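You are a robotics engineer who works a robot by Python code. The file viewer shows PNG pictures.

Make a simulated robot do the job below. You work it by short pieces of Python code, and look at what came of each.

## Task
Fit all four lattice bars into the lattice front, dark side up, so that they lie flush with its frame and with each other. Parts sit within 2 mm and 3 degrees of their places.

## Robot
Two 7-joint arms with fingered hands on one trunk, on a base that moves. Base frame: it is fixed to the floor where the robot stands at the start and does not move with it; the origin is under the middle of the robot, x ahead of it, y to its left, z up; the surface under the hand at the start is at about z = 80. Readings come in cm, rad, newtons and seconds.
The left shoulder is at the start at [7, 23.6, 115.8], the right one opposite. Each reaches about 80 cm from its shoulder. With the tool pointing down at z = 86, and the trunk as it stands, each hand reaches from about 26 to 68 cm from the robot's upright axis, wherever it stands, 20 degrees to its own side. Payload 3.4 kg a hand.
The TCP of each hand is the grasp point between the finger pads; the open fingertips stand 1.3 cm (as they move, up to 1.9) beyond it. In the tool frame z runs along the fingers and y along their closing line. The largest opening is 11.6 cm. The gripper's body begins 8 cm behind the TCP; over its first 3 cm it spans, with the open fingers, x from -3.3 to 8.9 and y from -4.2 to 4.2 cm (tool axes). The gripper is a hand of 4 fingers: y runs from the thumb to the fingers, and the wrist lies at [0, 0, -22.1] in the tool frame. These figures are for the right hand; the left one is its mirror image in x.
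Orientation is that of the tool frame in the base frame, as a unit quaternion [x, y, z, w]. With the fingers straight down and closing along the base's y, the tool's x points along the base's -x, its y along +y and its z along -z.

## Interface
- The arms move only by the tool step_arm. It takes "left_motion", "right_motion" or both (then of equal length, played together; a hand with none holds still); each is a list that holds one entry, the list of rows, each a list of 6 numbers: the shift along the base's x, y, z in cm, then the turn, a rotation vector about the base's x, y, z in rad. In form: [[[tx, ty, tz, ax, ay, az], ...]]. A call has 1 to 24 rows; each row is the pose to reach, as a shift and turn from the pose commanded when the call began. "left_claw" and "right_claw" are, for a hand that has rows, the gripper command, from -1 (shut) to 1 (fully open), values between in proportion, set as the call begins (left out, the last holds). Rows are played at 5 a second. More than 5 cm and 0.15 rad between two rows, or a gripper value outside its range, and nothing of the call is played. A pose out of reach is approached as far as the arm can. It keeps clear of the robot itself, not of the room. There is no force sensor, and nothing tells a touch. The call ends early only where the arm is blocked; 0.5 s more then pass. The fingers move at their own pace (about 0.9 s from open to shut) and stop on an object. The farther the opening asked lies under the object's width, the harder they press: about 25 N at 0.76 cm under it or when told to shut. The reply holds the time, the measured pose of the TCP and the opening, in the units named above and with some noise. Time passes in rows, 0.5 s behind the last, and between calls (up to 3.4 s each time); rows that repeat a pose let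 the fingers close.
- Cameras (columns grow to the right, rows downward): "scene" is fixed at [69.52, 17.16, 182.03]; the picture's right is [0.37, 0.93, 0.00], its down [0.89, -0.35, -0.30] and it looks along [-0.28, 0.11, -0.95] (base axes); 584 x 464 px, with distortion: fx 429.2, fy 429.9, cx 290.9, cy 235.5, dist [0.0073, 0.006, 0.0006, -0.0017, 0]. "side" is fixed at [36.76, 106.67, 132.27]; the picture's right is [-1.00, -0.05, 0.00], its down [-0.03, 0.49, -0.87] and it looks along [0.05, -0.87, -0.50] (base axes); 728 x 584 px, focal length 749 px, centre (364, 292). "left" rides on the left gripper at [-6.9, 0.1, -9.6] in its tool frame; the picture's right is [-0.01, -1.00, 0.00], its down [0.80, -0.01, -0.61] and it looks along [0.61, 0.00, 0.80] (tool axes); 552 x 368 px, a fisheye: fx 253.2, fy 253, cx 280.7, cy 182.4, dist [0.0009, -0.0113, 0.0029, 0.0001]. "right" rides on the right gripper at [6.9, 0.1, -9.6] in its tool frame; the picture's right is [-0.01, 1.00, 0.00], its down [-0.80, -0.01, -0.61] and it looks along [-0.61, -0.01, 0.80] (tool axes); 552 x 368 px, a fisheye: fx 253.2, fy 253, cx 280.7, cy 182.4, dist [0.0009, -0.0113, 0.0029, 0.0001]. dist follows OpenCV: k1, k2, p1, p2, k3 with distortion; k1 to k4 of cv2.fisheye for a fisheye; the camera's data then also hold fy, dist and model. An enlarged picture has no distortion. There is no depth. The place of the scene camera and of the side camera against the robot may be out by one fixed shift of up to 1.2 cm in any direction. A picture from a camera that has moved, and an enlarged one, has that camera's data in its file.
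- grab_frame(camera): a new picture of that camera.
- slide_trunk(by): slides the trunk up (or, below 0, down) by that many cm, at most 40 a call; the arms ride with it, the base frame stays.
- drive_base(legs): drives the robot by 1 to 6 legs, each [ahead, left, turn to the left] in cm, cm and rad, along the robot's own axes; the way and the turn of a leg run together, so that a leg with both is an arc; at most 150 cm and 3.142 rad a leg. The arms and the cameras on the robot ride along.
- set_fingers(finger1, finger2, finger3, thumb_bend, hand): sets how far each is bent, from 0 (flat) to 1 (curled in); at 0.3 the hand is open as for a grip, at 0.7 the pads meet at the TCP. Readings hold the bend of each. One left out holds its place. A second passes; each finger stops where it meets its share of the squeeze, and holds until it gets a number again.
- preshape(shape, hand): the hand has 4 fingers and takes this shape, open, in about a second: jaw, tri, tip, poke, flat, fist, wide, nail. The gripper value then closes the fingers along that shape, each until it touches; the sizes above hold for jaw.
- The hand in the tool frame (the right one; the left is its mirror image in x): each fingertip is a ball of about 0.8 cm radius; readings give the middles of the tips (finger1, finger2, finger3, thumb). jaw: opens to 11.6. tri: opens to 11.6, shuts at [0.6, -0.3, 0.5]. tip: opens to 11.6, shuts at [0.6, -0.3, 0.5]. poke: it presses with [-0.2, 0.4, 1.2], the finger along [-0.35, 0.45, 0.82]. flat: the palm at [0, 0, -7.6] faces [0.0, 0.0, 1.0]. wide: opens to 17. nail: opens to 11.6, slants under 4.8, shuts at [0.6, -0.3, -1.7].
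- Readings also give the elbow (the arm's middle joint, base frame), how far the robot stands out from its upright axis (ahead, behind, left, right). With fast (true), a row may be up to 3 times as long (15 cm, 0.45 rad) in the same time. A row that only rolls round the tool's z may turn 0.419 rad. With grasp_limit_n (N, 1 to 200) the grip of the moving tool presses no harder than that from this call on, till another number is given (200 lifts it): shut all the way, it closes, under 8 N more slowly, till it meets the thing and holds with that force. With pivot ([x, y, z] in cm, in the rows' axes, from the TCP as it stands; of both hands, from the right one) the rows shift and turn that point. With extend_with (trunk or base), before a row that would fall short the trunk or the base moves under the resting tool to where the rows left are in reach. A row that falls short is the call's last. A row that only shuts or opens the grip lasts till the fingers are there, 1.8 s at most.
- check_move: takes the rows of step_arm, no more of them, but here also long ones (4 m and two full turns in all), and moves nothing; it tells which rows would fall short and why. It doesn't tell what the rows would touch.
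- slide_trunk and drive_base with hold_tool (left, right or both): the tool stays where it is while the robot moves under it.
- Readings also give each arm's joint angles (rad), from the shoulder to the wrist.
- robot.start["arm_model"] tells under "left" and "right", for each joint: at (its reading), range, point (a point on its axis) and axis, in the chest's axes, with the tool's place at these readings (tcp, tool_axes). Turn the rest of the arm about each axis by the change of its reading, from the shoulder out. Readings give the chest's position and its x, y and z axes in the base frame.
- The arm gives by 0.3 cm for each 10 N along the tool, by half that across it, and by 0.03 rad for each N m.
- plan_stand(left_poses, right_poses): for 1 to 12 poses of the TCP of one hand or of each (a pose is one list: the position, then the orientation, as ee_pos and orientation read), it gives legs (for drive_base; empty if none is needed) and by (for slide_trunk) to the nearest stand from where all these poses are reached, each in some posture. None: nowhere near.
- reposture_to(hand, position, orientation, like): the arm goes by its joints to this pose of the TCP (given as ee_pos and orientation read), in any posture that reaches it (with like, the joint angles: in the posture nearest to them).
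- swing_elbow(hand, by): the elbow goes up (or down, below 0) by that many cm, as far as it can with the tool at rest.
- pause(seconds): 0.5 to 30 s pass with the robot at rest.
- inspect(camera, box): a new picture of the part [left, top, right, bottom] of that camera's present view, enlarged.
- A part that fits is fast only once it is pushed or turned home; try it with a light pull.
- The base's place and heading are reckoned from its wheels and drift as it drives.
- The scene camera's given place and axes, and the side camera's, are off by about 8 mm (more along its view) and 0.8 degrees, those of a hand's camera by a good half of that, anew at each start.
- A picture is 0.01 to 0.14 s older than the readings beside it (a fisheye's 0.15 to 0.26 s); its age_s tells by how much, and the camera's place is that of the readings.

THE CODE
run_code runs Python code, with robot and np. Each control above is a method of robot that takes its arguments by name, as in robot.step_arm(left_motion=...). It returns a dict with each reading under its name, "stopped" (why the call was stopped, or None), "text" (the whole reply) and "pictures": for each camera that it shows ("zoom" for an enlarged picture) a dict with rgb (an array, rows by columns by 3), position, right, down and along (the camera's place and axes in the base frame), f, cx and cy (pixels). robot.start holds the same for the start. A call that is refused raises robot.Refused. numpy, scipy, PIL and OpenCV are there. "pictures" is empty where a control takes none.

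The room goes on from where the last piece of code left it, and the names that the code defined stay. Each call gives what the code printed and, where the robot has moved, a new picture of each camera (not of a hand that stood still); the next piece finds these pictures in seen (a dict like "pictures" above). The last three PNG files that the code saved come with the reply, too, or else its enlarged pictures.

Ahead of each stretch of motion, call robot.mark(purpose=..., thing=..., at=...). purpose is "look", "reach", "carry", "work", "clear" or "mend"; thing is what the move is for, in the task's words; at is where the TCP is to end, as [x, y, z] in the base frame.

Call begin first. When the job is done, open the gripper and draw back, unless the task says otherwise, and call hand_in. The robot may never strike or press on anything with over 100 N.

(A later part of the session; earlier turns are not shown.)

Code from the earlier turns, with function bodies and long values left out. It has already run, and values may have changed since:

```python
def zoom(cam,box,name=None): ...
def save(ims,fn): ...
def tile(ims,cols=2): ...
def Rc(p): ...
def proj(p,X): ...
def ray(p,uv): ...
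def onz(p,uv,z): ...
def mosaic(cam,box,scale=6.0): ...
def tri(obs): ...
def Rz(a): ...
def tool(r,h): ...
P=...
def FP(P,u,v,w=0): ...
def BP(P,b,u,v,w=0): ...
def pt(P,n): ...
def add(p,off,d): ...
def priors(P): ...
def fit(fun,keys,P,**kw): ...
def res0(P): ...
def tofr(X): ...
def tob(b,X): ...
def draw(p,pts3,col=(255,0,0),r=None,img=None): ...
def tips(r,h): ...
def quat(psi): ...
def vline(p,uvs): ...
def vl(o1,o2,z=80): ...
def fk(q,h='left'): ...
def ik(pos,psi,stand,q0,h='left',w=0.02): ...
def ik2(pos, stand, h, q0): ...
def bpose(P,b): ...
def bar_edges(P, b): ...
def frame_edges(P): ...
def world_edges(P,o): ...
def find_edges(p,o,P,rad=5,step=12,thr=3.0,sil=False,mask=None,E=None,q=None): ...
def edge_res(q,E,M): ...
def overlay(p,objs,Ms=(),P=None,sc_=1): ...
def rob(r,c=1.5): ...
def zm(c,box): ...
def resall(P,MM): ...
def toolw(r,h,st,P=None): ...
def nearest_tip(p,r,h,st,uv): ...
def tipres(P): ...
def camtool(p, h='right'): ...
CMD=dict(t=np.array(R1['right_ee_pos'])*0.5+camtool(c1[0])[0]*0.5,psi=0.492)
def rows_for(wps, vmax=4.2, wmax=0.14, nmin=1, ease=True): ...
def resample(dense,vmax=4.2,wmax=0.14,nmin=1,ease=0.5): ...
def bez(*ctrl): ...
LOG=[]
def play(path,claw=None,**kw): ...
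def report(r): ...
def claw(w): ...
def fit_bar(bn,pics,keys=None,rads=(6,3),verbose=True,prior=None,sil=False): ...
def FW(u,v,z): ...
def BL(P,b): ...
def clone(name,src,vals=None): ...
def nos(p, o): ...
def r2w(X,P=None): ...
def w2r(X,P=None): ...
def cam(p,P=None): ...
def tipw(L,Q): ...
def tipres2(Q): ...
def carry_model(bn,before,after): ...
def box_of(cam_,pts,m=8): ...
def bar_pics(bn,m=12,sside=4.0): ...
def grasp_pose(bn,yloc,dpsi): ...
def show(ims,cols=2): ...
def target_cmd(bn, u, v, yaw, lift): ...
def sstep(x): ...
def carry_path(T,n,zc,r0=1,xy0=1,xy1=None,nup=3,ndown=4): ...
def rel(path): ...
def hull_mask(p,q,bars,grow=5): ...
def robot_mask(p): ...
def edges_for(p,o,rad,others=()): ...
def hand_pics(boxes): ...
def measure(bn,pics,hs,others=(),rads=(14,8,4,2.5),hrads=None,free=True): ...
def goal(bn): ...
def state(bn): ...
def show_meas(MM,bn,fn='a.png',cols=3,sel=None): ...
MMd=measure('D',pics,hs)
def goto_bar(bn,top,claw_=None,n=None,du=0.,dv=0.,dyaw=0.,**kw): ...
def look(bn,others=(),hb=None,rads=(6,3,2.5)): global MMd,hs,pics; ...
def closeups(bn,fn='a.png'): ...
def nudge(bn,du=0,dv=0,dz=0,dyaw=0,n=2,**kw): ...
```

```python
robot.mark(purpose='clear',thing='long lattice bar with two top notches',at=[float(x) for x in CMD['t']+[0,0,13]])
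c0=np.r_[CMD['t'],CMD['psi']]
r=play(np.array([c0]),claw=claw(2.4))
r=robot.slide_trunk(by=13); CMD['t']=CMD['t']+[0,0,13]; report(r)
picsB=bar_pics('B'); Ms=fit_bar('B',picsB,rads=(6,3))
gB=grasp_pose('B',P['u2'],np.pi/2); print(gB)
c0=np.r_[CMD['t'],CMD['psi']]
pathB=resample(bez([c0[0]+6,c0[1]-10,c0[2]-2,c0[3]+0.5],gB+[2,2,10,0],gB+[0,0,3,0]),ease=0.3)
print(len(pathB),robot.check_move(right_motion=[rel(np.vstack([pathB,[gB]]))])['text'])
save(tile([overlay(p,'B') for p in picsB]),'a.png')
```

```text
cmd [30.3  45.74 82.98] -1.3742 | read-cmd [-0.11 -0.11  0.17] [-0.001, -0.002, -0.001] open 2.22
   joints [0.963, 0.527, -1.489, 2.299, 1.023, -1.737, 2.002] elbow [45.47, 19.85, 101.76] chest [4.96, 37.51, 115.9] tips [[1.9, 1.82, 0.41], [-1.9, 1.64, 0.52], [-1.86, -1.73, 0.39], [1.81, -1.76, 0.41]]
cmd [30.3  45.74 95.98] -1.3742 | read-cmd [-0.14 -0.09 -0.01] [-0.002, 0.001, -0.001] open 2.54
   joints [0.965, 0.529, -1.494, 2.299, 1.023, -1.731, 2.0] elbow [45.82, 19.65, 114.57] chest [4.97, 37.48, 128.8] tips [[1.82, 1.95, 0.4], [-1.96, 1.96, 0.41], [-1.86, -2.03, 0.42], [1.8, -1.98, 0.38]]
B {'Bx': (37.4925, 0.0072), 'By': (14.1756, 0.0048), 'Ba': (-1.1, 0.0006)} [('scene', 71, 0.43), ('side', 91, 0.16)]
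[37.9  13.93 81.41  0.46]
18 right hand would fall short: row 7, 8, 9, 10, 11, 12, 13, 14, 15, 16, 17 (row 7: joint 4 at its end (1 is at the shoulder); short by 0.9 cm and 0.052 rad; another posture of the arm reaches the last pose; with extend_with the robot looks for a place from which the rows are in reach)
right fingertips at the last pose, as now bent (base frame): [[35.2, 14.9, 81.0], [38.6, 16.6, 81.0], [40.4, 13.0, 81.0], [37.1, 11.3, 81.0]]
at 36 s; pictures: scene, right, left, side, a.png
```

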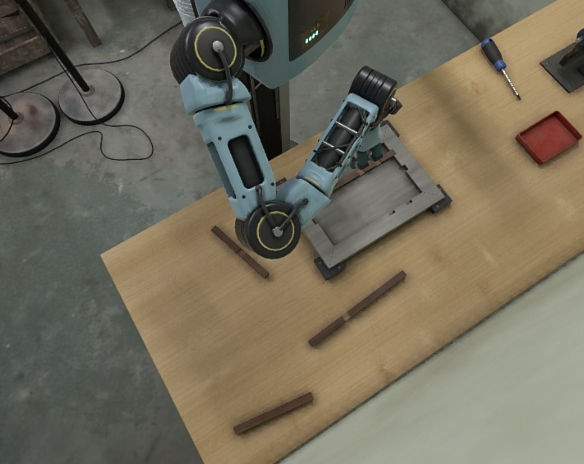

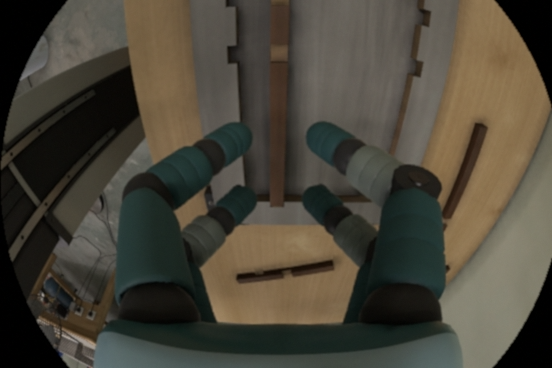

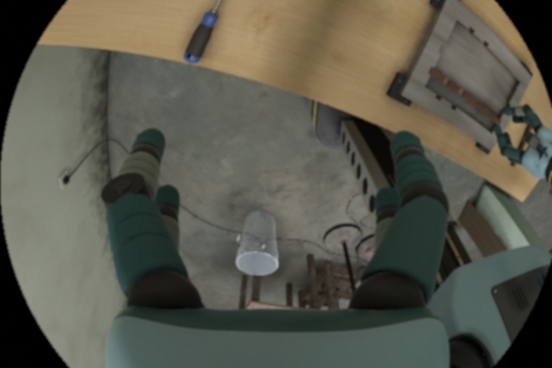

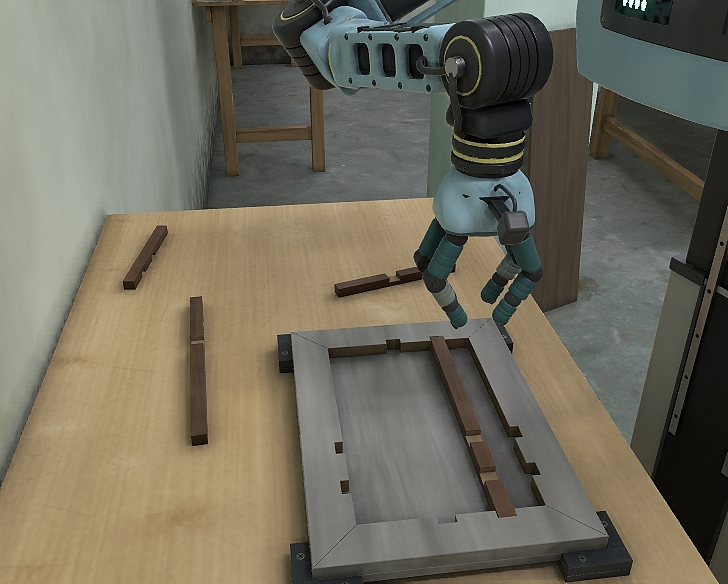

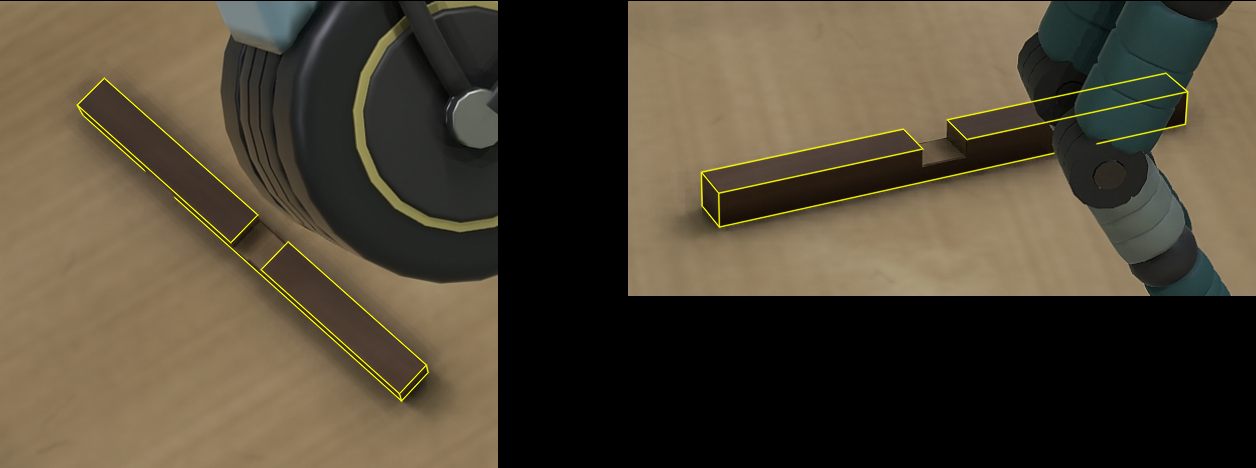

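```python
for bulge,zc,ze in [(4,87,2.2),(8,87,2.2),(12,87,2.2)]:
    pathB=resample(bez([c0[0]+4+bulge,c0[1]-8,zc,c0[3]+0.6],[gB[0]+bulge,gB[1]+5,zc-0.5,gB[3]-0.1],gB+[0,0,ze,0]),ease=0.3)
    tx=robot.check_move(right_motion=[rel(np.vstack([pathB,[gB]]))])['text']; print(bulge,len(pathB),tx[:250])
    if tx.startswith('every'): break
print(pathB)
```

```text
4 18 every row is in reach
right fingertips at the last pose, as now bent (base frame): [[35.2, 14.9, 81.0], [38.6, 16.6, 81.0], [40.4, 13.0, 81.0], [37.1, 11.3, 81.0]]
[[31.22 44.75 94.96 -1.3 ]
 [32.08 43.69 94.03 -1.23]
 [32.94 42.49 93.14 -1.14]
 [33.8  41.14 92.26 -1.05]
 [34.67 39.6  91.4  -0.95]
 [35.53 37.86 90.56 -0.83]
 [36.36 35.95 89.76 -0.71]
 [37.14 33.88 89.02 -0.58]
 [37.83 31.71 88.33 -0.45]
 [38.42 29.49 87.71 -0.32]
 [38.89 27.27 87.16 -0.19]
 [39.24 25.12 86.66 -0.06]
 [39.45 23.06 86.2   0.05]
 [39.54 21.12 85.78  0.15]
 [39.49 19.29 85.36  0.25]
 [39.29 17.54 84.92  0.33]
 [38.84 15.72 84.38  0.4 ]
 [37.9  13.93 83.61  0.46]]
at 36 s; pictures: scene, side
```

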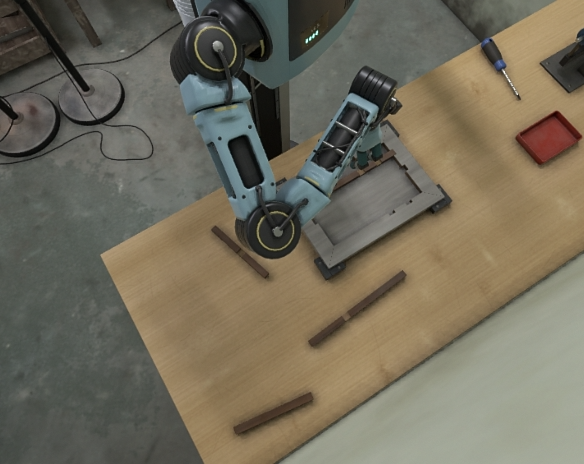

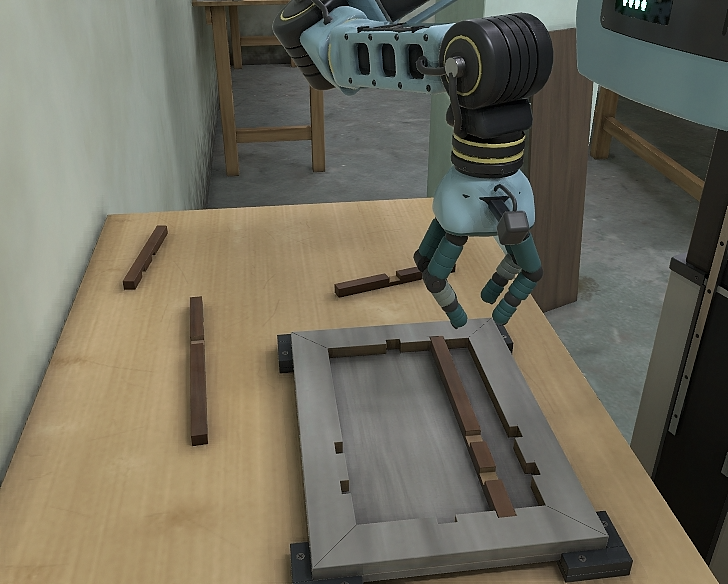

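```python
robot.mark(purpose='reach',thing='short lattice bar with a top and a bottom notch',at=[float(x) for x in gB[:3]])
r=play(pathB,claw=claw(3.4))
picsB=bar_pics('B'); Ms=fit_bar('B',picsB,rads=(6,3))
hb=[zm('right',[215,0,345,130]),zm('right',[205,110,355,270])]
tp=tipw(LOG[-1],P); print(tob('B',tp).mean(0))
save(tile([draw(p,tp,r=0.8,img=overlay(p,'B')) for p in picsB+hb]),'a.png')
```

```text
cmd [37.9  13.93 83.61] 0.4603 | read-cmd [-0.14  0.03  0.08] [-0.0, 0.002, 0.002] open 3.52
   joints [0.782, 1.731, -1.888, 2.327, 0.71, -0.764, -0.578] elbow [33.71, -5.23, 129.5] chest [4.9, 37.31, 128.71] tips [[1.87, 2.42, 0.32], [-1.88, 2.46, 0.31], [-1.94, -2.45, 0.44], [1.85, -2.53, 0.45]]
B {'Bx': (37.4944, 0.0078), 'By': (14.1773, 0.0053), 'Ba': (-1.1001, 0.0007)} [('scene', 50, 0.5), ('side', 109, 0.13)]
[-0.02  0.56  1.93]
at 40 s; pictures: scene, right, side, a.png
```

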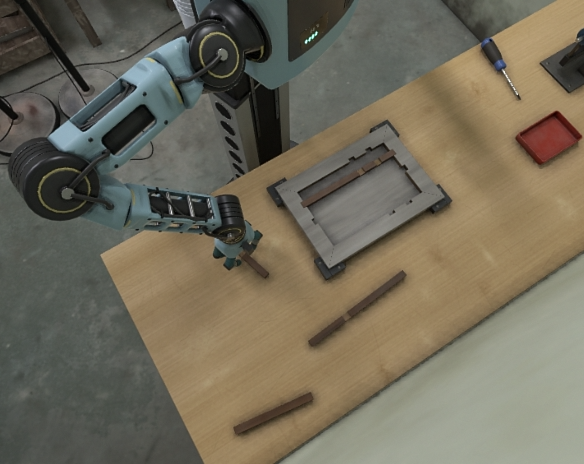

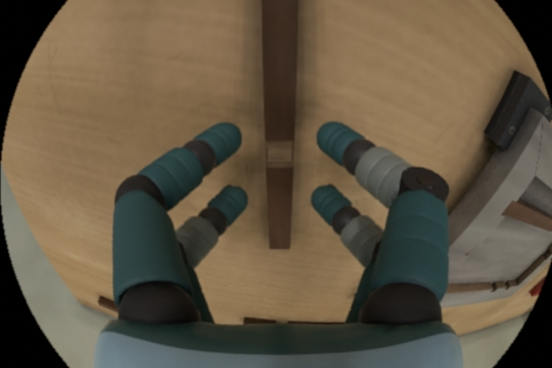

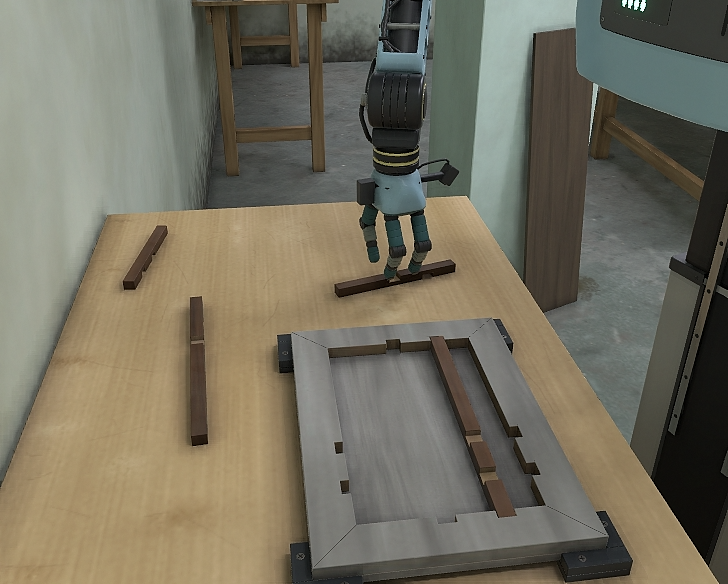

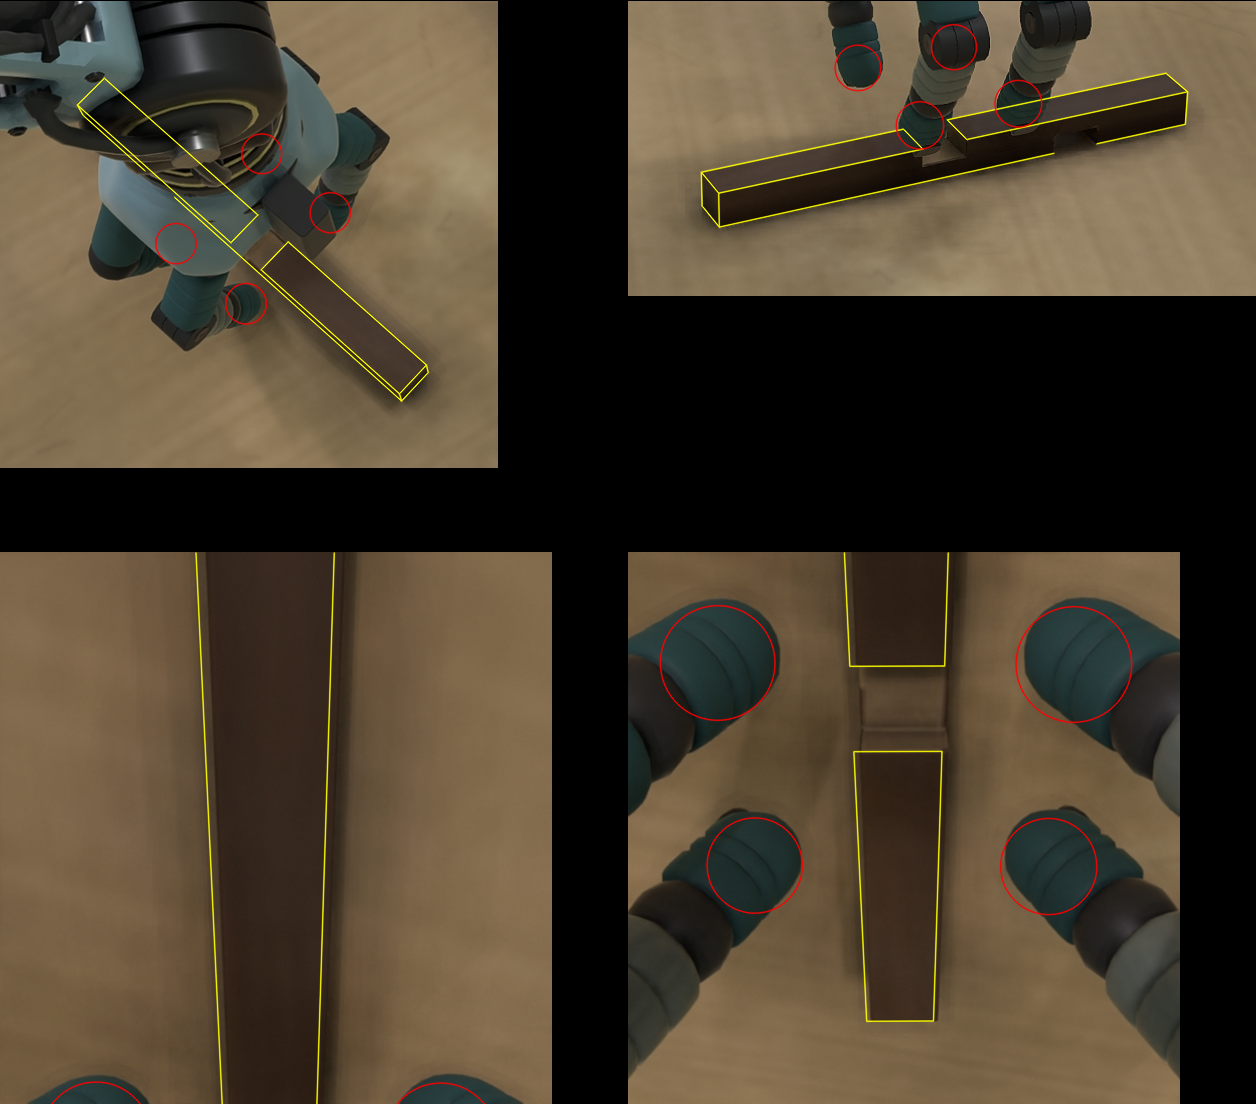

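```python
gB=grasp_pose('B',P['u2'],np.pi/2)+[0.05,0.03,0,0]
r=play(resample(bez(gB),vmax=1.3))
r=play(np.array([gB]),claw=-1.0,grasp_limit_n=15)
picsB=bar_pics('B',sside=6.0)
Ms=fit_bar('B',picsB,rads=(14,8,4)); Ms=fit_bar('B',picsB,keys=['B'+k for k in 'xyazrp'],rads=(4,2.5),prior=lambda Q:[Q['Br']/0.02,Q['Bp']/0.01])
save(tile([overlay(p,'B',[M]) for p,M,_ in Ms]),'a.png')
T=target_cmd('B',*goal('B'),P['H']+0.45); print(T)
c0=np.r_[CMD['t'],CMD['psi']]
pathB=resample(bez(c0+[1.5,0.5,5.5,0],[c0[0]+4,c0[1]+12,88,c0[3]],[T[0],T[1],88,T[3]],T),vmax=3.6,ease=0.6)
print(pathB); print(robot.check_move(right_motion=[rel(pathB)])['text'])
```

```text
cmd [37.95 13.96 81.41] 0.4601 | read-cmd [-0.02 -0.07 -0.05] [-0.003, 0.003, -0.0] open 3.52
   joints [0.761, 1.651, -1.909, 2.25, 0.665, -0.731, -0.524] elbow [34.82, -4.64, 127.63] chest [4.91, 37.29, 128.72] tips [[1.87, 2.42, 0.32], [-1.88, 2.46, 0.31], [-1.94, -2.45, 0.44], [1.85, -2.53, 0.45]]
cmd [37.95 13.96 81.41] 0.4601 | read-cmd [-0.02 -0.09 -0.06] [-0.003, 0.003, -0.0] open 1.38
   joints [0.761, 1.651, -1.911, 2.25, 0.663, -0.731, -0.524] elbow [34.82, -4.64, 127.63] chest [4.91, 37.29, 128.71] tips [[1.93, 1.42, 0.37], [-1.95, 1.31, 0.44], [-1.81, -1.33, 0.38], [1.75, -1.27, 0.39]]
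B {'Bx': (37.5276, 0.0059), 'By': (14.0283, 0.0041), 'Ba': (-1.1191, 0.0005)} [('scene', 44, 2.42), ('side', 153, 0.29)]
B {'Bx': (37.5251, 0.0048), 'By': (14.0962, 0.0069), 'Ba': (-1.1098, 0.0009), 'Bz': (0.0426, 0.004), 'Br': (-0.0128, 0.0026), 'Bp': (0.0063, 0.0006)} [('scene', 56, 0.6), ('side', 156, 0.27)]
[33.73 55.55 84.85  0.19]
[[38.2  14.16 82.27  0.46]
 [38.49 14.66 83.14  0.46]
 [38.79 15.58 83.99  0.46]
 [39.04 16.98 84.78  0.45]
 [39.21 18.88 85.46  0.45]
 [39.27 21.26 86.03  0.44]
 [39.19 24.06 86.49  0.42]
 [38.98 27.22 86.83  0.4 ]
 [38.62 30.62 87.07  0.38]
 [38.16 34.15 87.21  0.36]
 [37.6  37.66 87.26  0.33]
 [37.   41.04 87.22  0.31]
 [36.39 44.16 87.11  0.28]
 [35.81 46.94 86.95  0.26]
 [35.27 49.32 86.74  0.24]
 [34.81 51.28 86.49  0.23]
 [34.43 52.84 86.21  0.21]
 [34.12 54.05 85.9   0.2 ]
 [33.87 54.99 85.52  0.19]
 [33.73 55.55 84.85  0.19]]
every row is in reach
right fingertips at the last pose, as now bent (base frame): [[31.5, 56.6, 84.5], [35.3, 57.2, 84.5], [35.8, 54.6, 84.5], [32.1, 53.9, 84.5]]
at 43 s; pictures: scene, right, side, a.png
```

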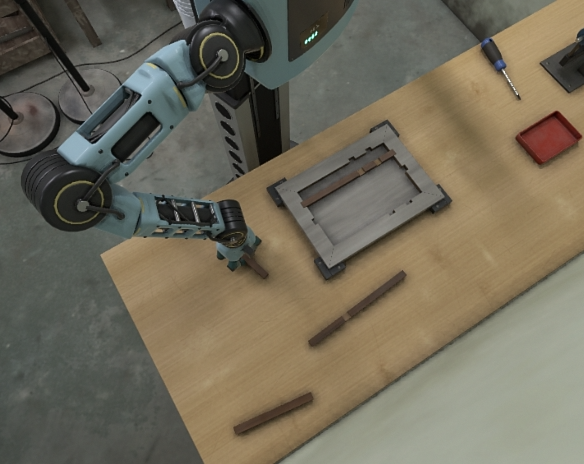

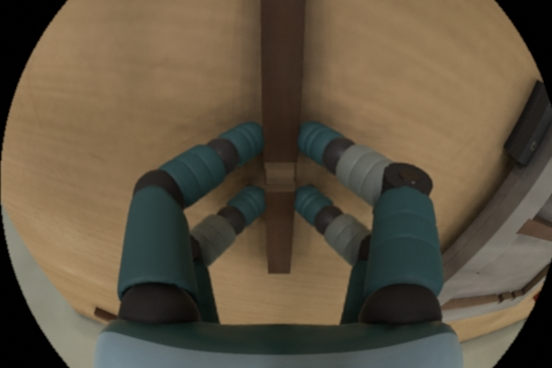

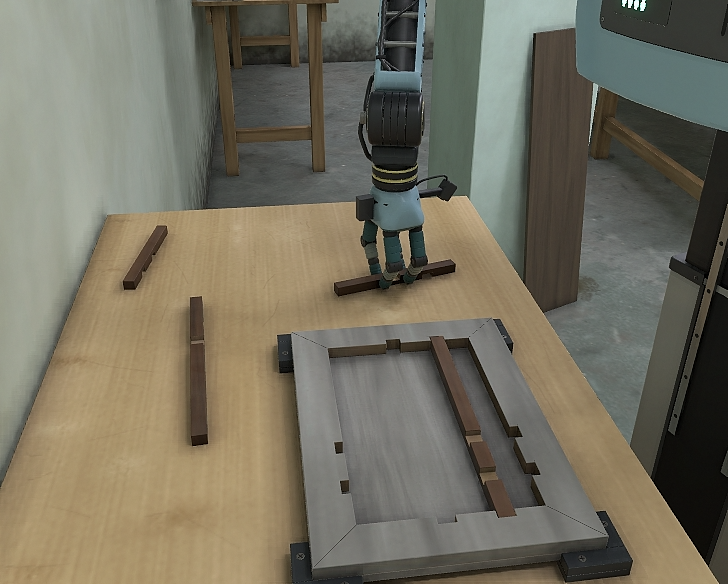

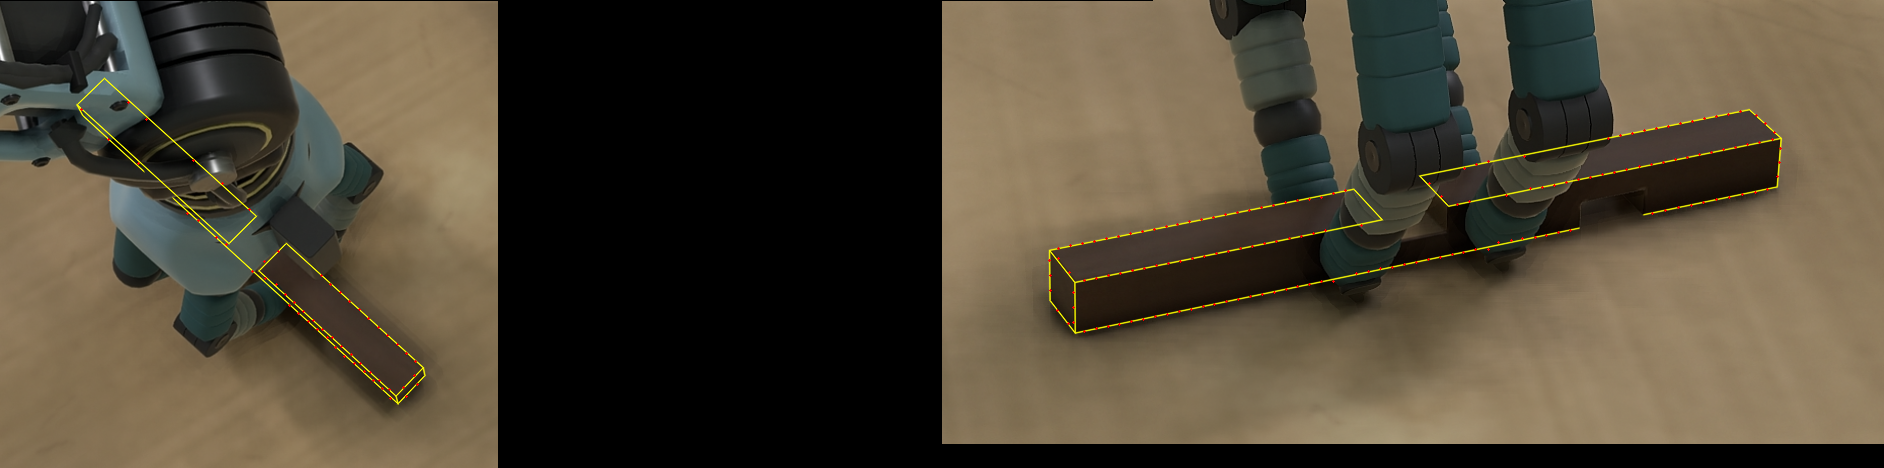

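```python
robot.mark(purpose='carry',thing='short lattice bar with a top and a bottom notch',at=[float(x) for x in T[:3]-[0,0,1.8]])
before=np.r_[CMD['t'],CMD['psi']]
r=play(pathB); carry_model('B',before,np.r_[CMD['t'],CMD['psi']])
HBB=[[215,0,345,130],[225,205,335,315],[195,215,365,330],[60,0,250,140],[340,0,500,150],[20,130,140,300]]
look('B',others=['D'],hb=HBB,rads=(18,10,5,2.5))
show_meas(MMd,'B','a.png',3,['right']); show_meas(MMd,'B','b.png',1,['scene','side'])
```

```text
cmd [33.73 55.55 84.85] 0.1879 | read-cmd [-0.14 -0.09  0.04] [0.004, -0.002, 0.002] open 1.37
   joints [0.986, 0.237, -1.67, 1.67, 0.97, -1.41, 0.243] elbow [43.72, 27.37, 113.75] chest [4.97, 37.61, 128.62] tips [[1.93, 1.42, 0.37], [-1.95, 1.31, 0.44], [-1.81, -1.33, 0.38], [1.83, -1.26, 0.38]]
[('scene', 'B', 48, 0.21), ('side', 'B', 266, 0.12), ('right', 'B', 103, 1.2), ('right', 'B', 65, 0.43), ('right', 'F', 75, 0.24), ('right', 'B', 46, 0.17), ('right', 'F', 60, 0.22), ('right', 'F', 87, 0.12), ('right', 'F', 112, 0.11), ('right', 'B', 14, 0.41), ('right', 'F', 73, 0.15)]
station [-0.217, 0.017, 0.053, -0.0, -0.001, -0.004] sig {'Bx': 0.002, 'By': 0.003, 'Ba': 0.0003, 'Bz': 0.0028, 'Br': 0.0014, 'Bp': 0.0003}
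  at [-9.09  8.79] top off (u,v,z) mm [ 0.3   0.62 17.61]
  at [0.   8.79] top off (u,v,z) mm [ 0.3   0.33 18.18]
  at [9.09 8.79] top off (u,v,z) mm [ 0.29  0.04 18.74]
  yaw off -0.0031 roll 0.0056 pitch 0.0062
at 48 s; pictures: scene, right, side, a.png, b.png
```

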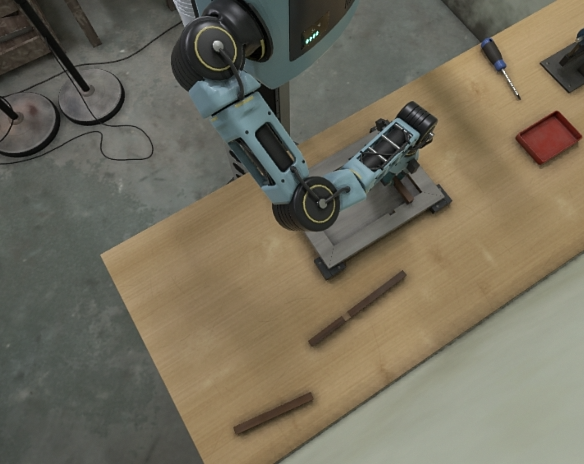

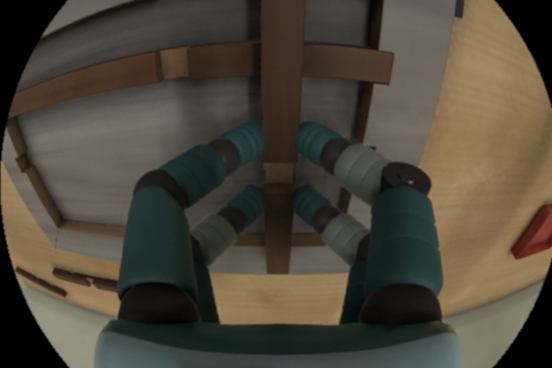

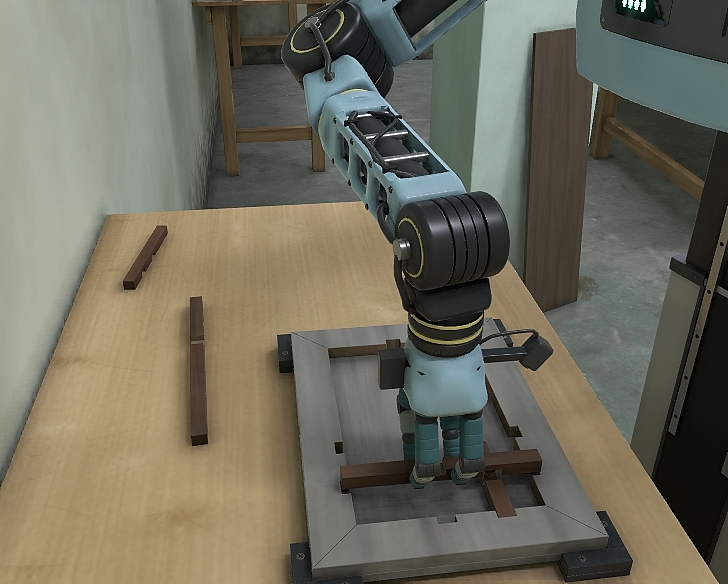

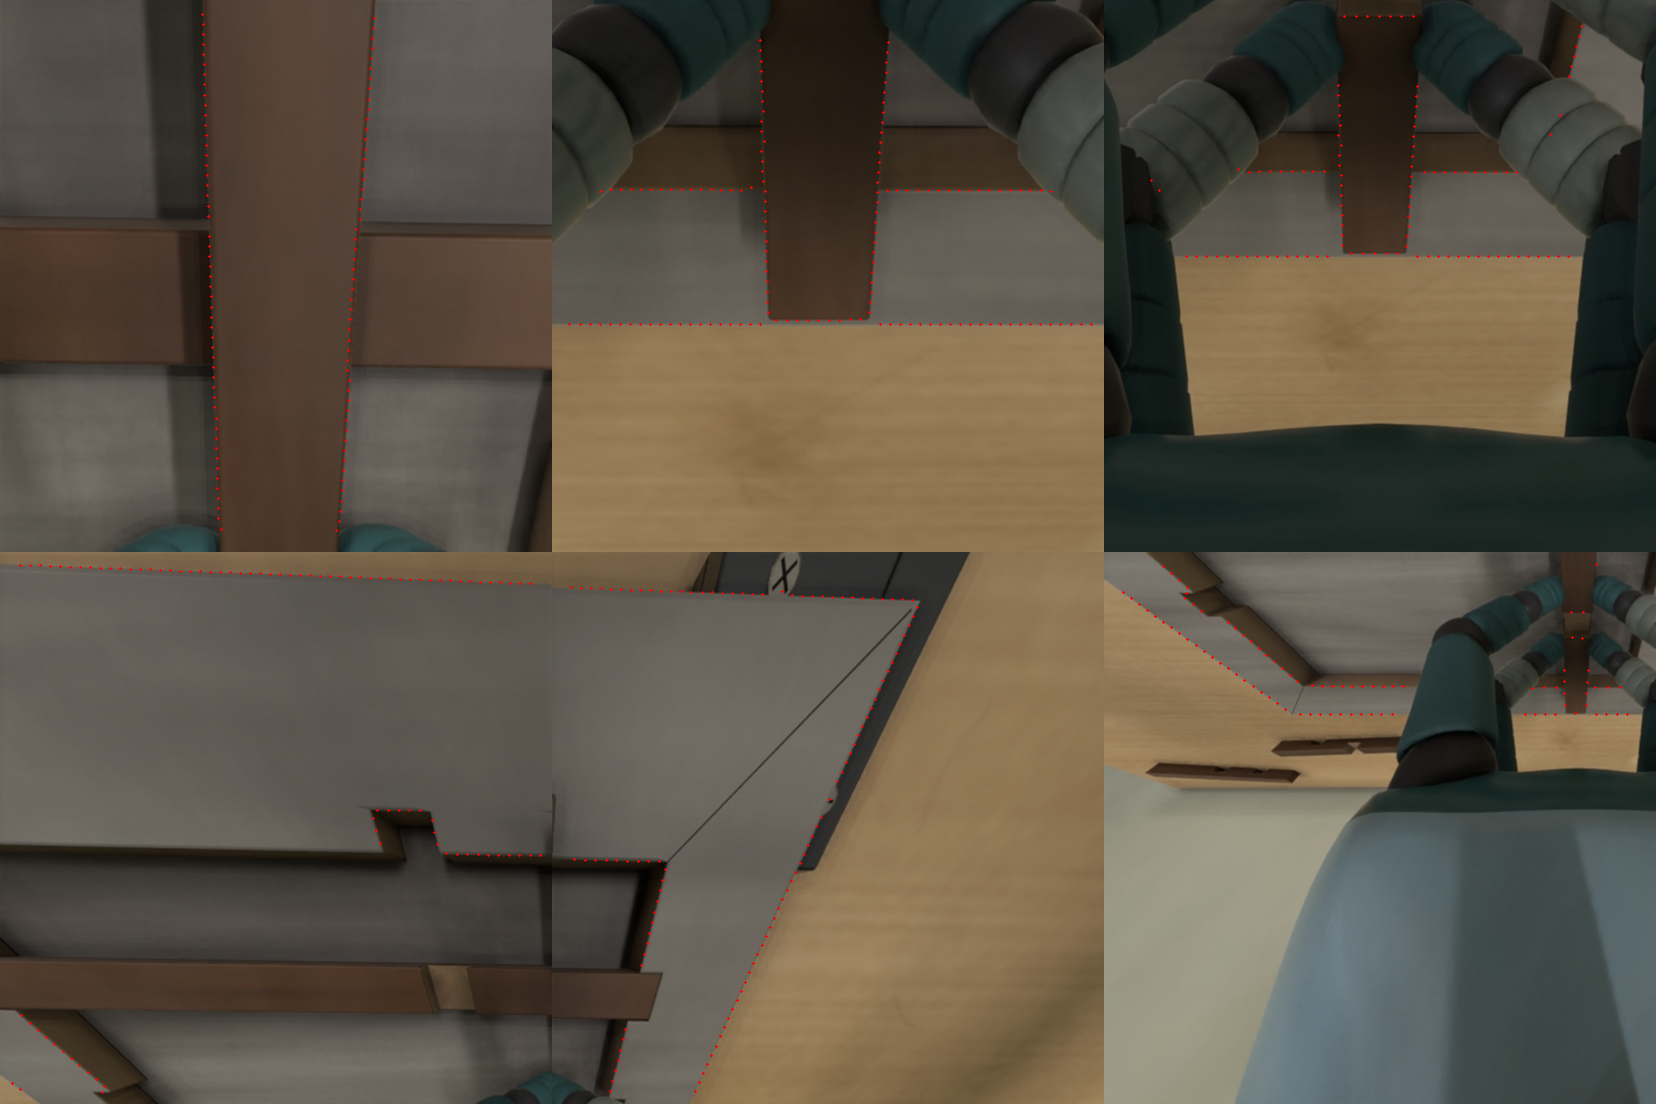

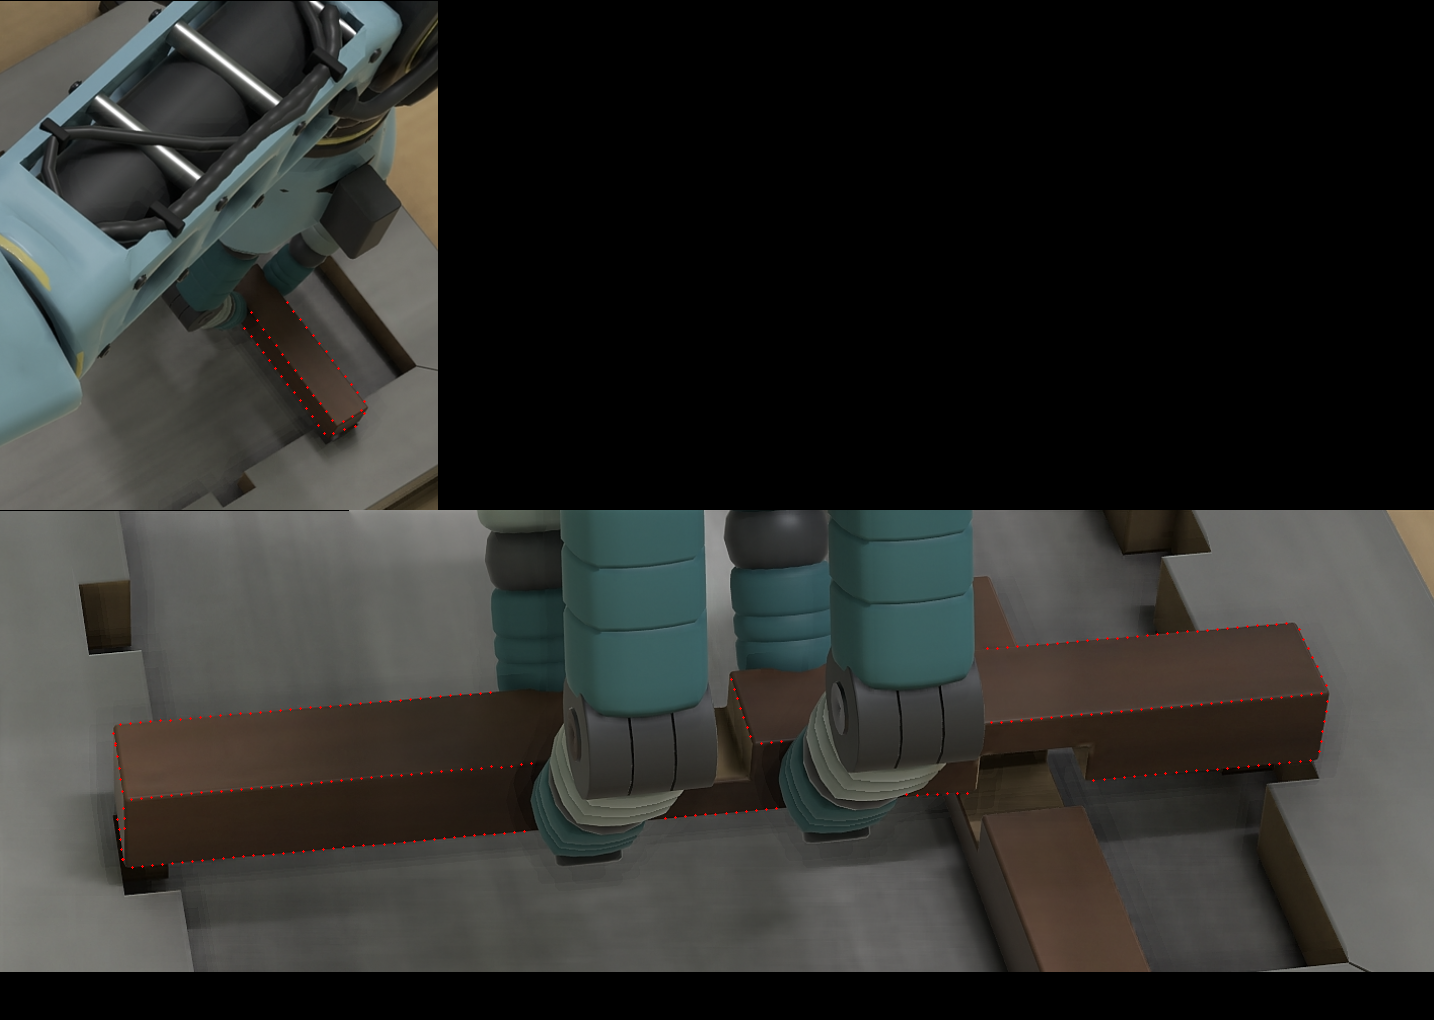

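```python
r=goto_bar('B',P['H']-0.33,n=4)
look('B',others=['D'],hb=HBB,rads=(14,8,4,2.5)); closeups('B')
```

```text
cmd [33.7  55.51 84.03] 0.1911 | read-cmd [-0.1   0.09  0.07] [0.002, -0.002, 0.001] open 1.36
   joints [0.976, 0.232, -1.677, 1.649, 0.962, -1.396, 0.236] elbow [43.66, 27.22, 113.15] chest [4.96, 37.63, 128.62] tips [[1.93, 1.42, 0.37], [-1.95, 1.31, 0.44], [-1.81, -1.33, 0.38], [1.9, -1.32, 0.36]]
[('scene', 'B', 40, 0.23), ('side', 'B', 245, 0.07), ('right', 'B', 104, 1.19), ('right', 'B', 53, 0.95), ('right', 'F', 90, 0.19), ('right', 'B', 39, 0.6), ('right', 'F', 77, 0.32), ('right', 'F', 28, 0.47), ('right', 'F', 86, 0.49), ('right', 'B', 12, 0.36), ('right', 'F', 78, 0.31)]
station [-0.093, -0.062, 0.038, -0.005, -0.003, 0.0] sig {'Bx': 0.0022, 'By': 0.0039, 'Ba': 0.0005, 'Bz': 0.0037, 'Br': 0.0014, 'Bp': 0.0005}
  at [-9.09  8.79] top off (u,v,z) mm [ 0.42  0.76 10.19]
  at [0.   8.79] top off (u,v,z) mm [ 0.42  0.44 10.49]
  at [9.09 8.79] top off (u,v,z) mm [ 0.42  0.11 10.8 ]
  yaw off -0.0036 roll 0.0026 pitch 0.0033
at 49 s; pictures: scene, right, side, a.png
```

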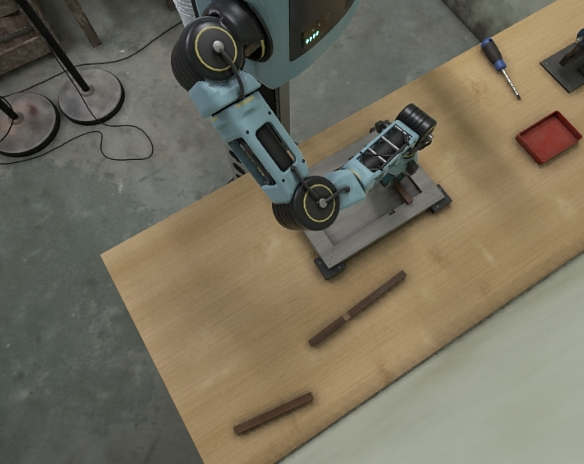

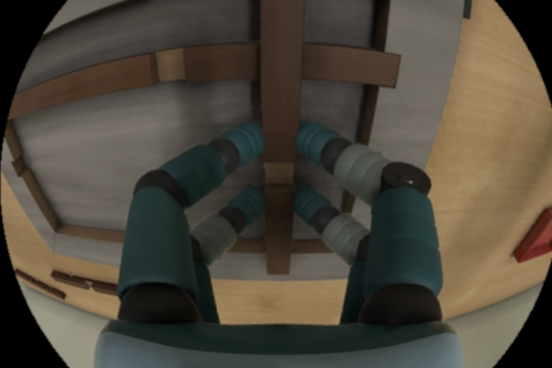

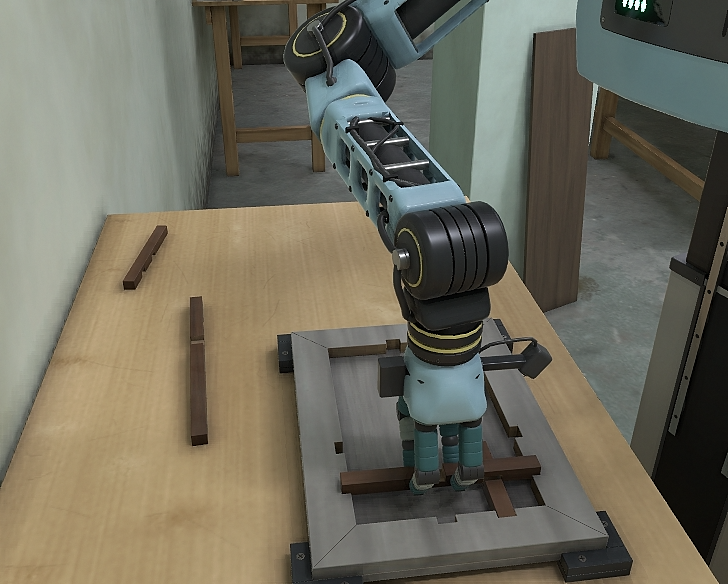

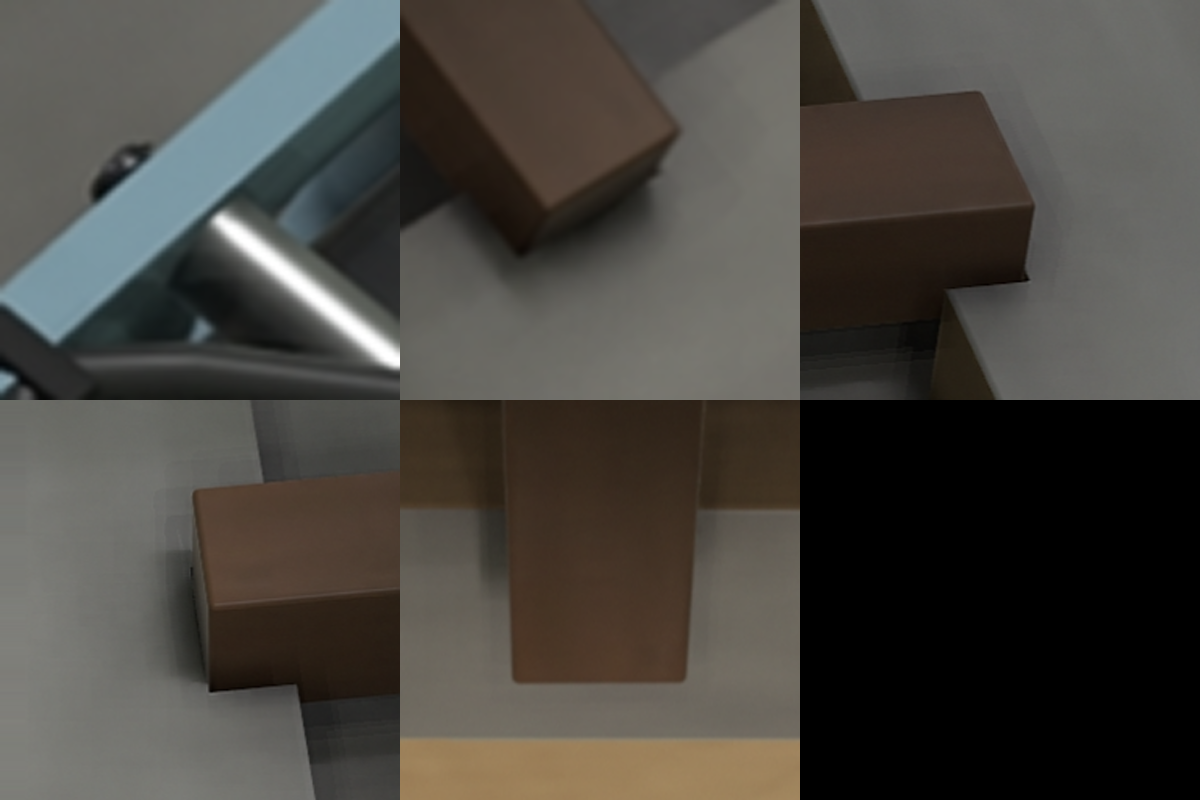

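```python
robot.mark(purpose='work',thing='short lattice bar with a top and a bottom notch: press it home',at=[float(x) for x in CMD['t']-[0,0,1.25]])
r=nudge('B',du=-0.03,dv=-0.03,dz=-1.27,dyaw=0.002,n=4)
P.update(Bz=P['fH']-P['H']+0.02,Bp=0.)
look('B',others=['D'],hb=HBB,rads=(12,6,2.5)); closeups('B')
```

```text
cmd [33.68 55.48 82.76] 0.1931 | read-cmd [ 0.   -0.02  0.4 ] [0.004, -0.002, -0.001] open 1.38
   joints [0.958, 0.223, -1.688, 1.618, 0.948, -1.372, 0.223] elbow [43.46, 27.57, 112.78] chest [4.92, 37.56, 128.64] tips [[1.93, 1.42, 0.37], [-1.95, 1.31, 0.44], [-1.81, -1.33, 0.38], [1.87, -1.22, 0.42]]
[('scene', 'B', 42, 0.54), ('side', 'B', 221, 0.18), ('right', 'B', 83, 0.85), ('right', 'B', 64, 1.04), ('right', 'F', 92, 0.26), ('right', 'B', 46, 0.81), ('right', 'F', 81, 0.15), ('right', 'F', 30, 0.11), ('right', 'F', 90, 0.16), ('right', 'B', 13, 0.41), ('right', 'F', 68, 0.25)]
station [-0.075, -0.103, 0.09, 0.002, -0.001, -0.002] sig {'Bx': 0.0036, 'By': 0.0037, 'Ba': 0.0005, 'Bz': 0.0037, 'Br': 0.0015, 'Bp': 0.0005}
  at [-9.09  8.79] top off (u,v,z) mm [0.2  0.34 0.07]
  at [0.   8.79] top off (u,v,z) mm [0.2  0.14 0.08]
  at [9.09 8.79] top off (u,v,z) mm [ 0.2  -0.05  0.09]
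  yaw off -0.0022 roll 0.0095 pitch 0.0001
at 50 s; pictures: scene, right, side, a.png
```

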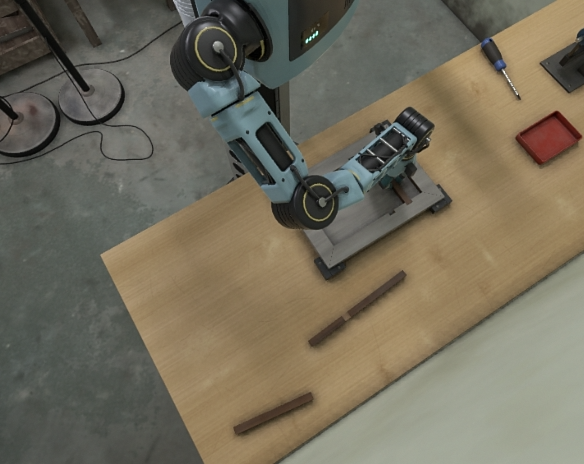

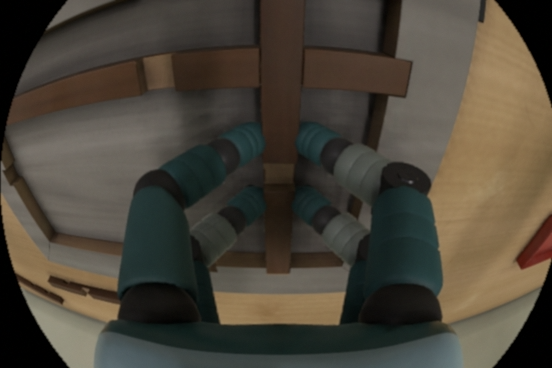

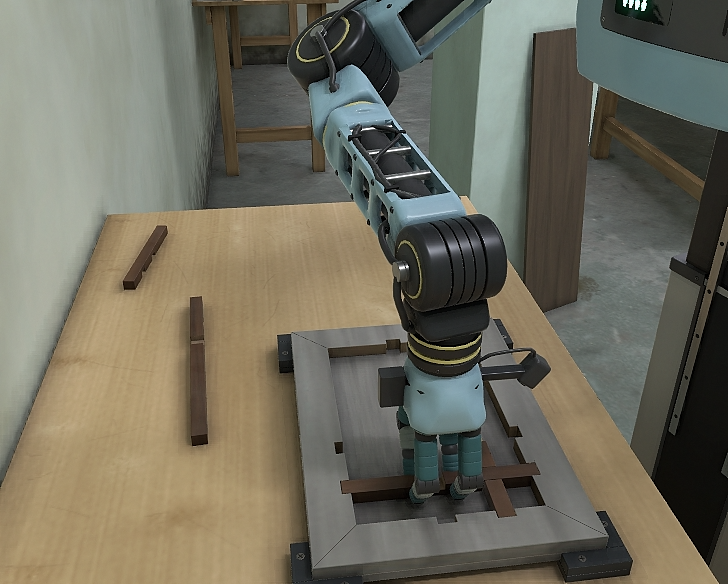

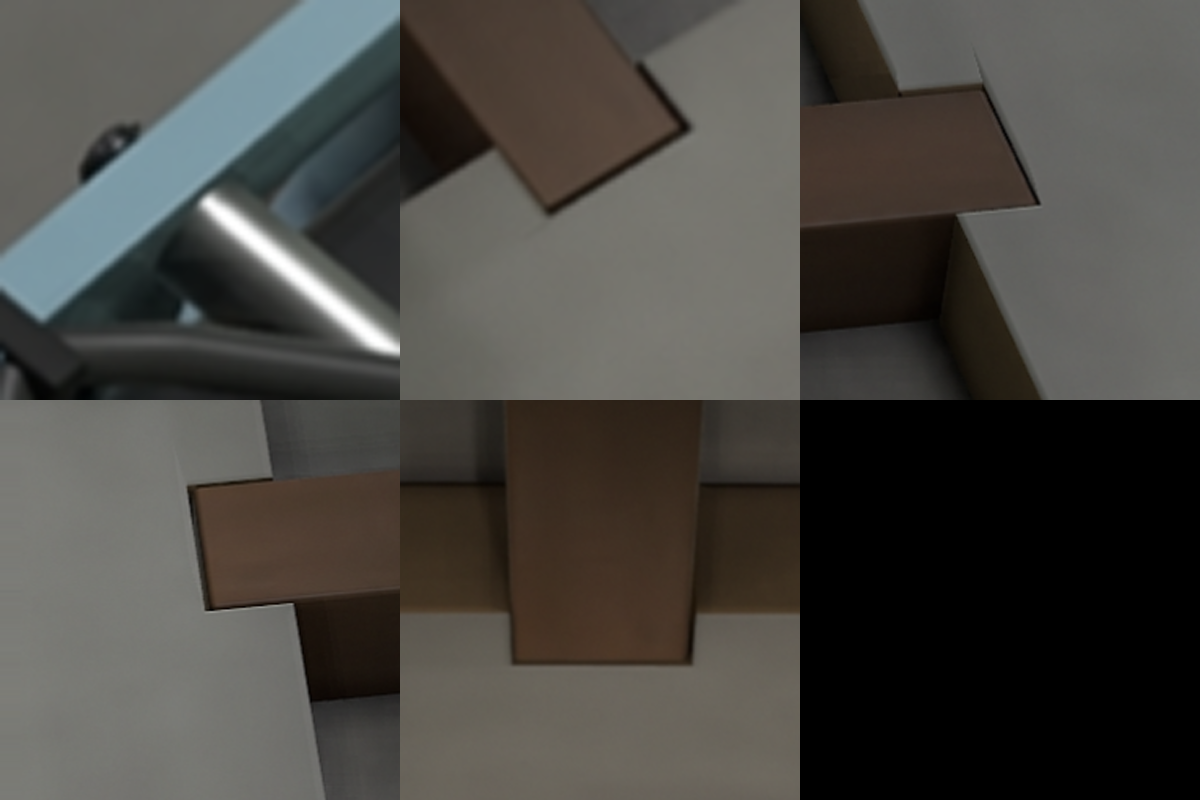

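```python
picsC=bar_pics('C'); Ms=fit_bar('C',picsC,rads=(6,3))
gC=grasp_pose('C',0.3,np.pi/2)+[0.08,0,0,0]; c0=np.r_[CMD['t'],CMD['psi']]
up=np.array([c0+[0,0,0.2,0],c0+[0,0,1.3,0],c0+[0,0,3.0,0]])
sv=dict(CMD); CMD['t']=up[-1][:3].copy()
p2=resample(bez([c0[0]+3,c0[1]-2,90,c0[3]+0.15],gC+[-2,1.5,8,-0.1],gC+[0,0,2.2,0]),ease=0.25); CMD.update(sv)
pathC=np.vstack([up,p2]); tx=robot.check_move(right_motion=[rel(np.vstack([pathC,[gC]]))])['text']; print(len(pathC),tx)
if tx.startswith('every'):
    robot.mark(purpose='reach',thing='long lattice bar with a top and a bottom notch',at=[float(x) for x in gC[:3]])
    r=play(pathC,claw=claw(2.8))
    picsC=bar_pics('C'); Ms=fit_bar('C',picsC,rads=(6,3))
    hb=[zm('right',[215,0,345,130]),zm('right',[205,110,355,300])]
    tp=tipw(LOG[-1],P); print(tob('C',tp).mean(0))
    save(tile([draw(p,tp,r=0.8,img=overlay(p,'C')) for p in picsC+hb]),'a.png')
```

```text
C {'Cx': (60.4006, 0.0026), 'Cy': (35.673, 0.0063), 'Ca': (0.2582, 0.0003)} [('scene', 63, 0.07), ('side', 104, 0.31)]
18 every row is in reach
right fingertips at the last pose, as now bent (base frame): [[59.5, 33.0, 81.0], [58.7, 36.7, 81.0], [61.2, 37.4, 81.0], [62.1, 33.7, 81.0]]
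cmd [60.5  35.21 83.61] 1.8184 | read-cmd [-0.13  0.01  0.03] [-0.004, 0.001, 0.003] open 2.94
   joints [1.182, 0.86, -1.745, 1.457, 1.346, -1.084, -2.222] elbow [47.18, 12.17, 120.7] chest [5.1, 37.43, 128.74] tips [[1.85, 2.21, 0.37], [-1.93, 2.13, 0.34], [-1.93, -2.24, 0.42], [1.91, -2.13, 0.41]]
C {'Cx': (60.3988, 0.0029), 'Cy': (35.6649, 0.0066), 'Ca': (0.2585, 0.0003)} [('scene', 43, 0.47), ('side', 95, 0.38)]
[0.02 0.33 1.9 ]
at 54 s; pictures: scene, right, side, a.png
```

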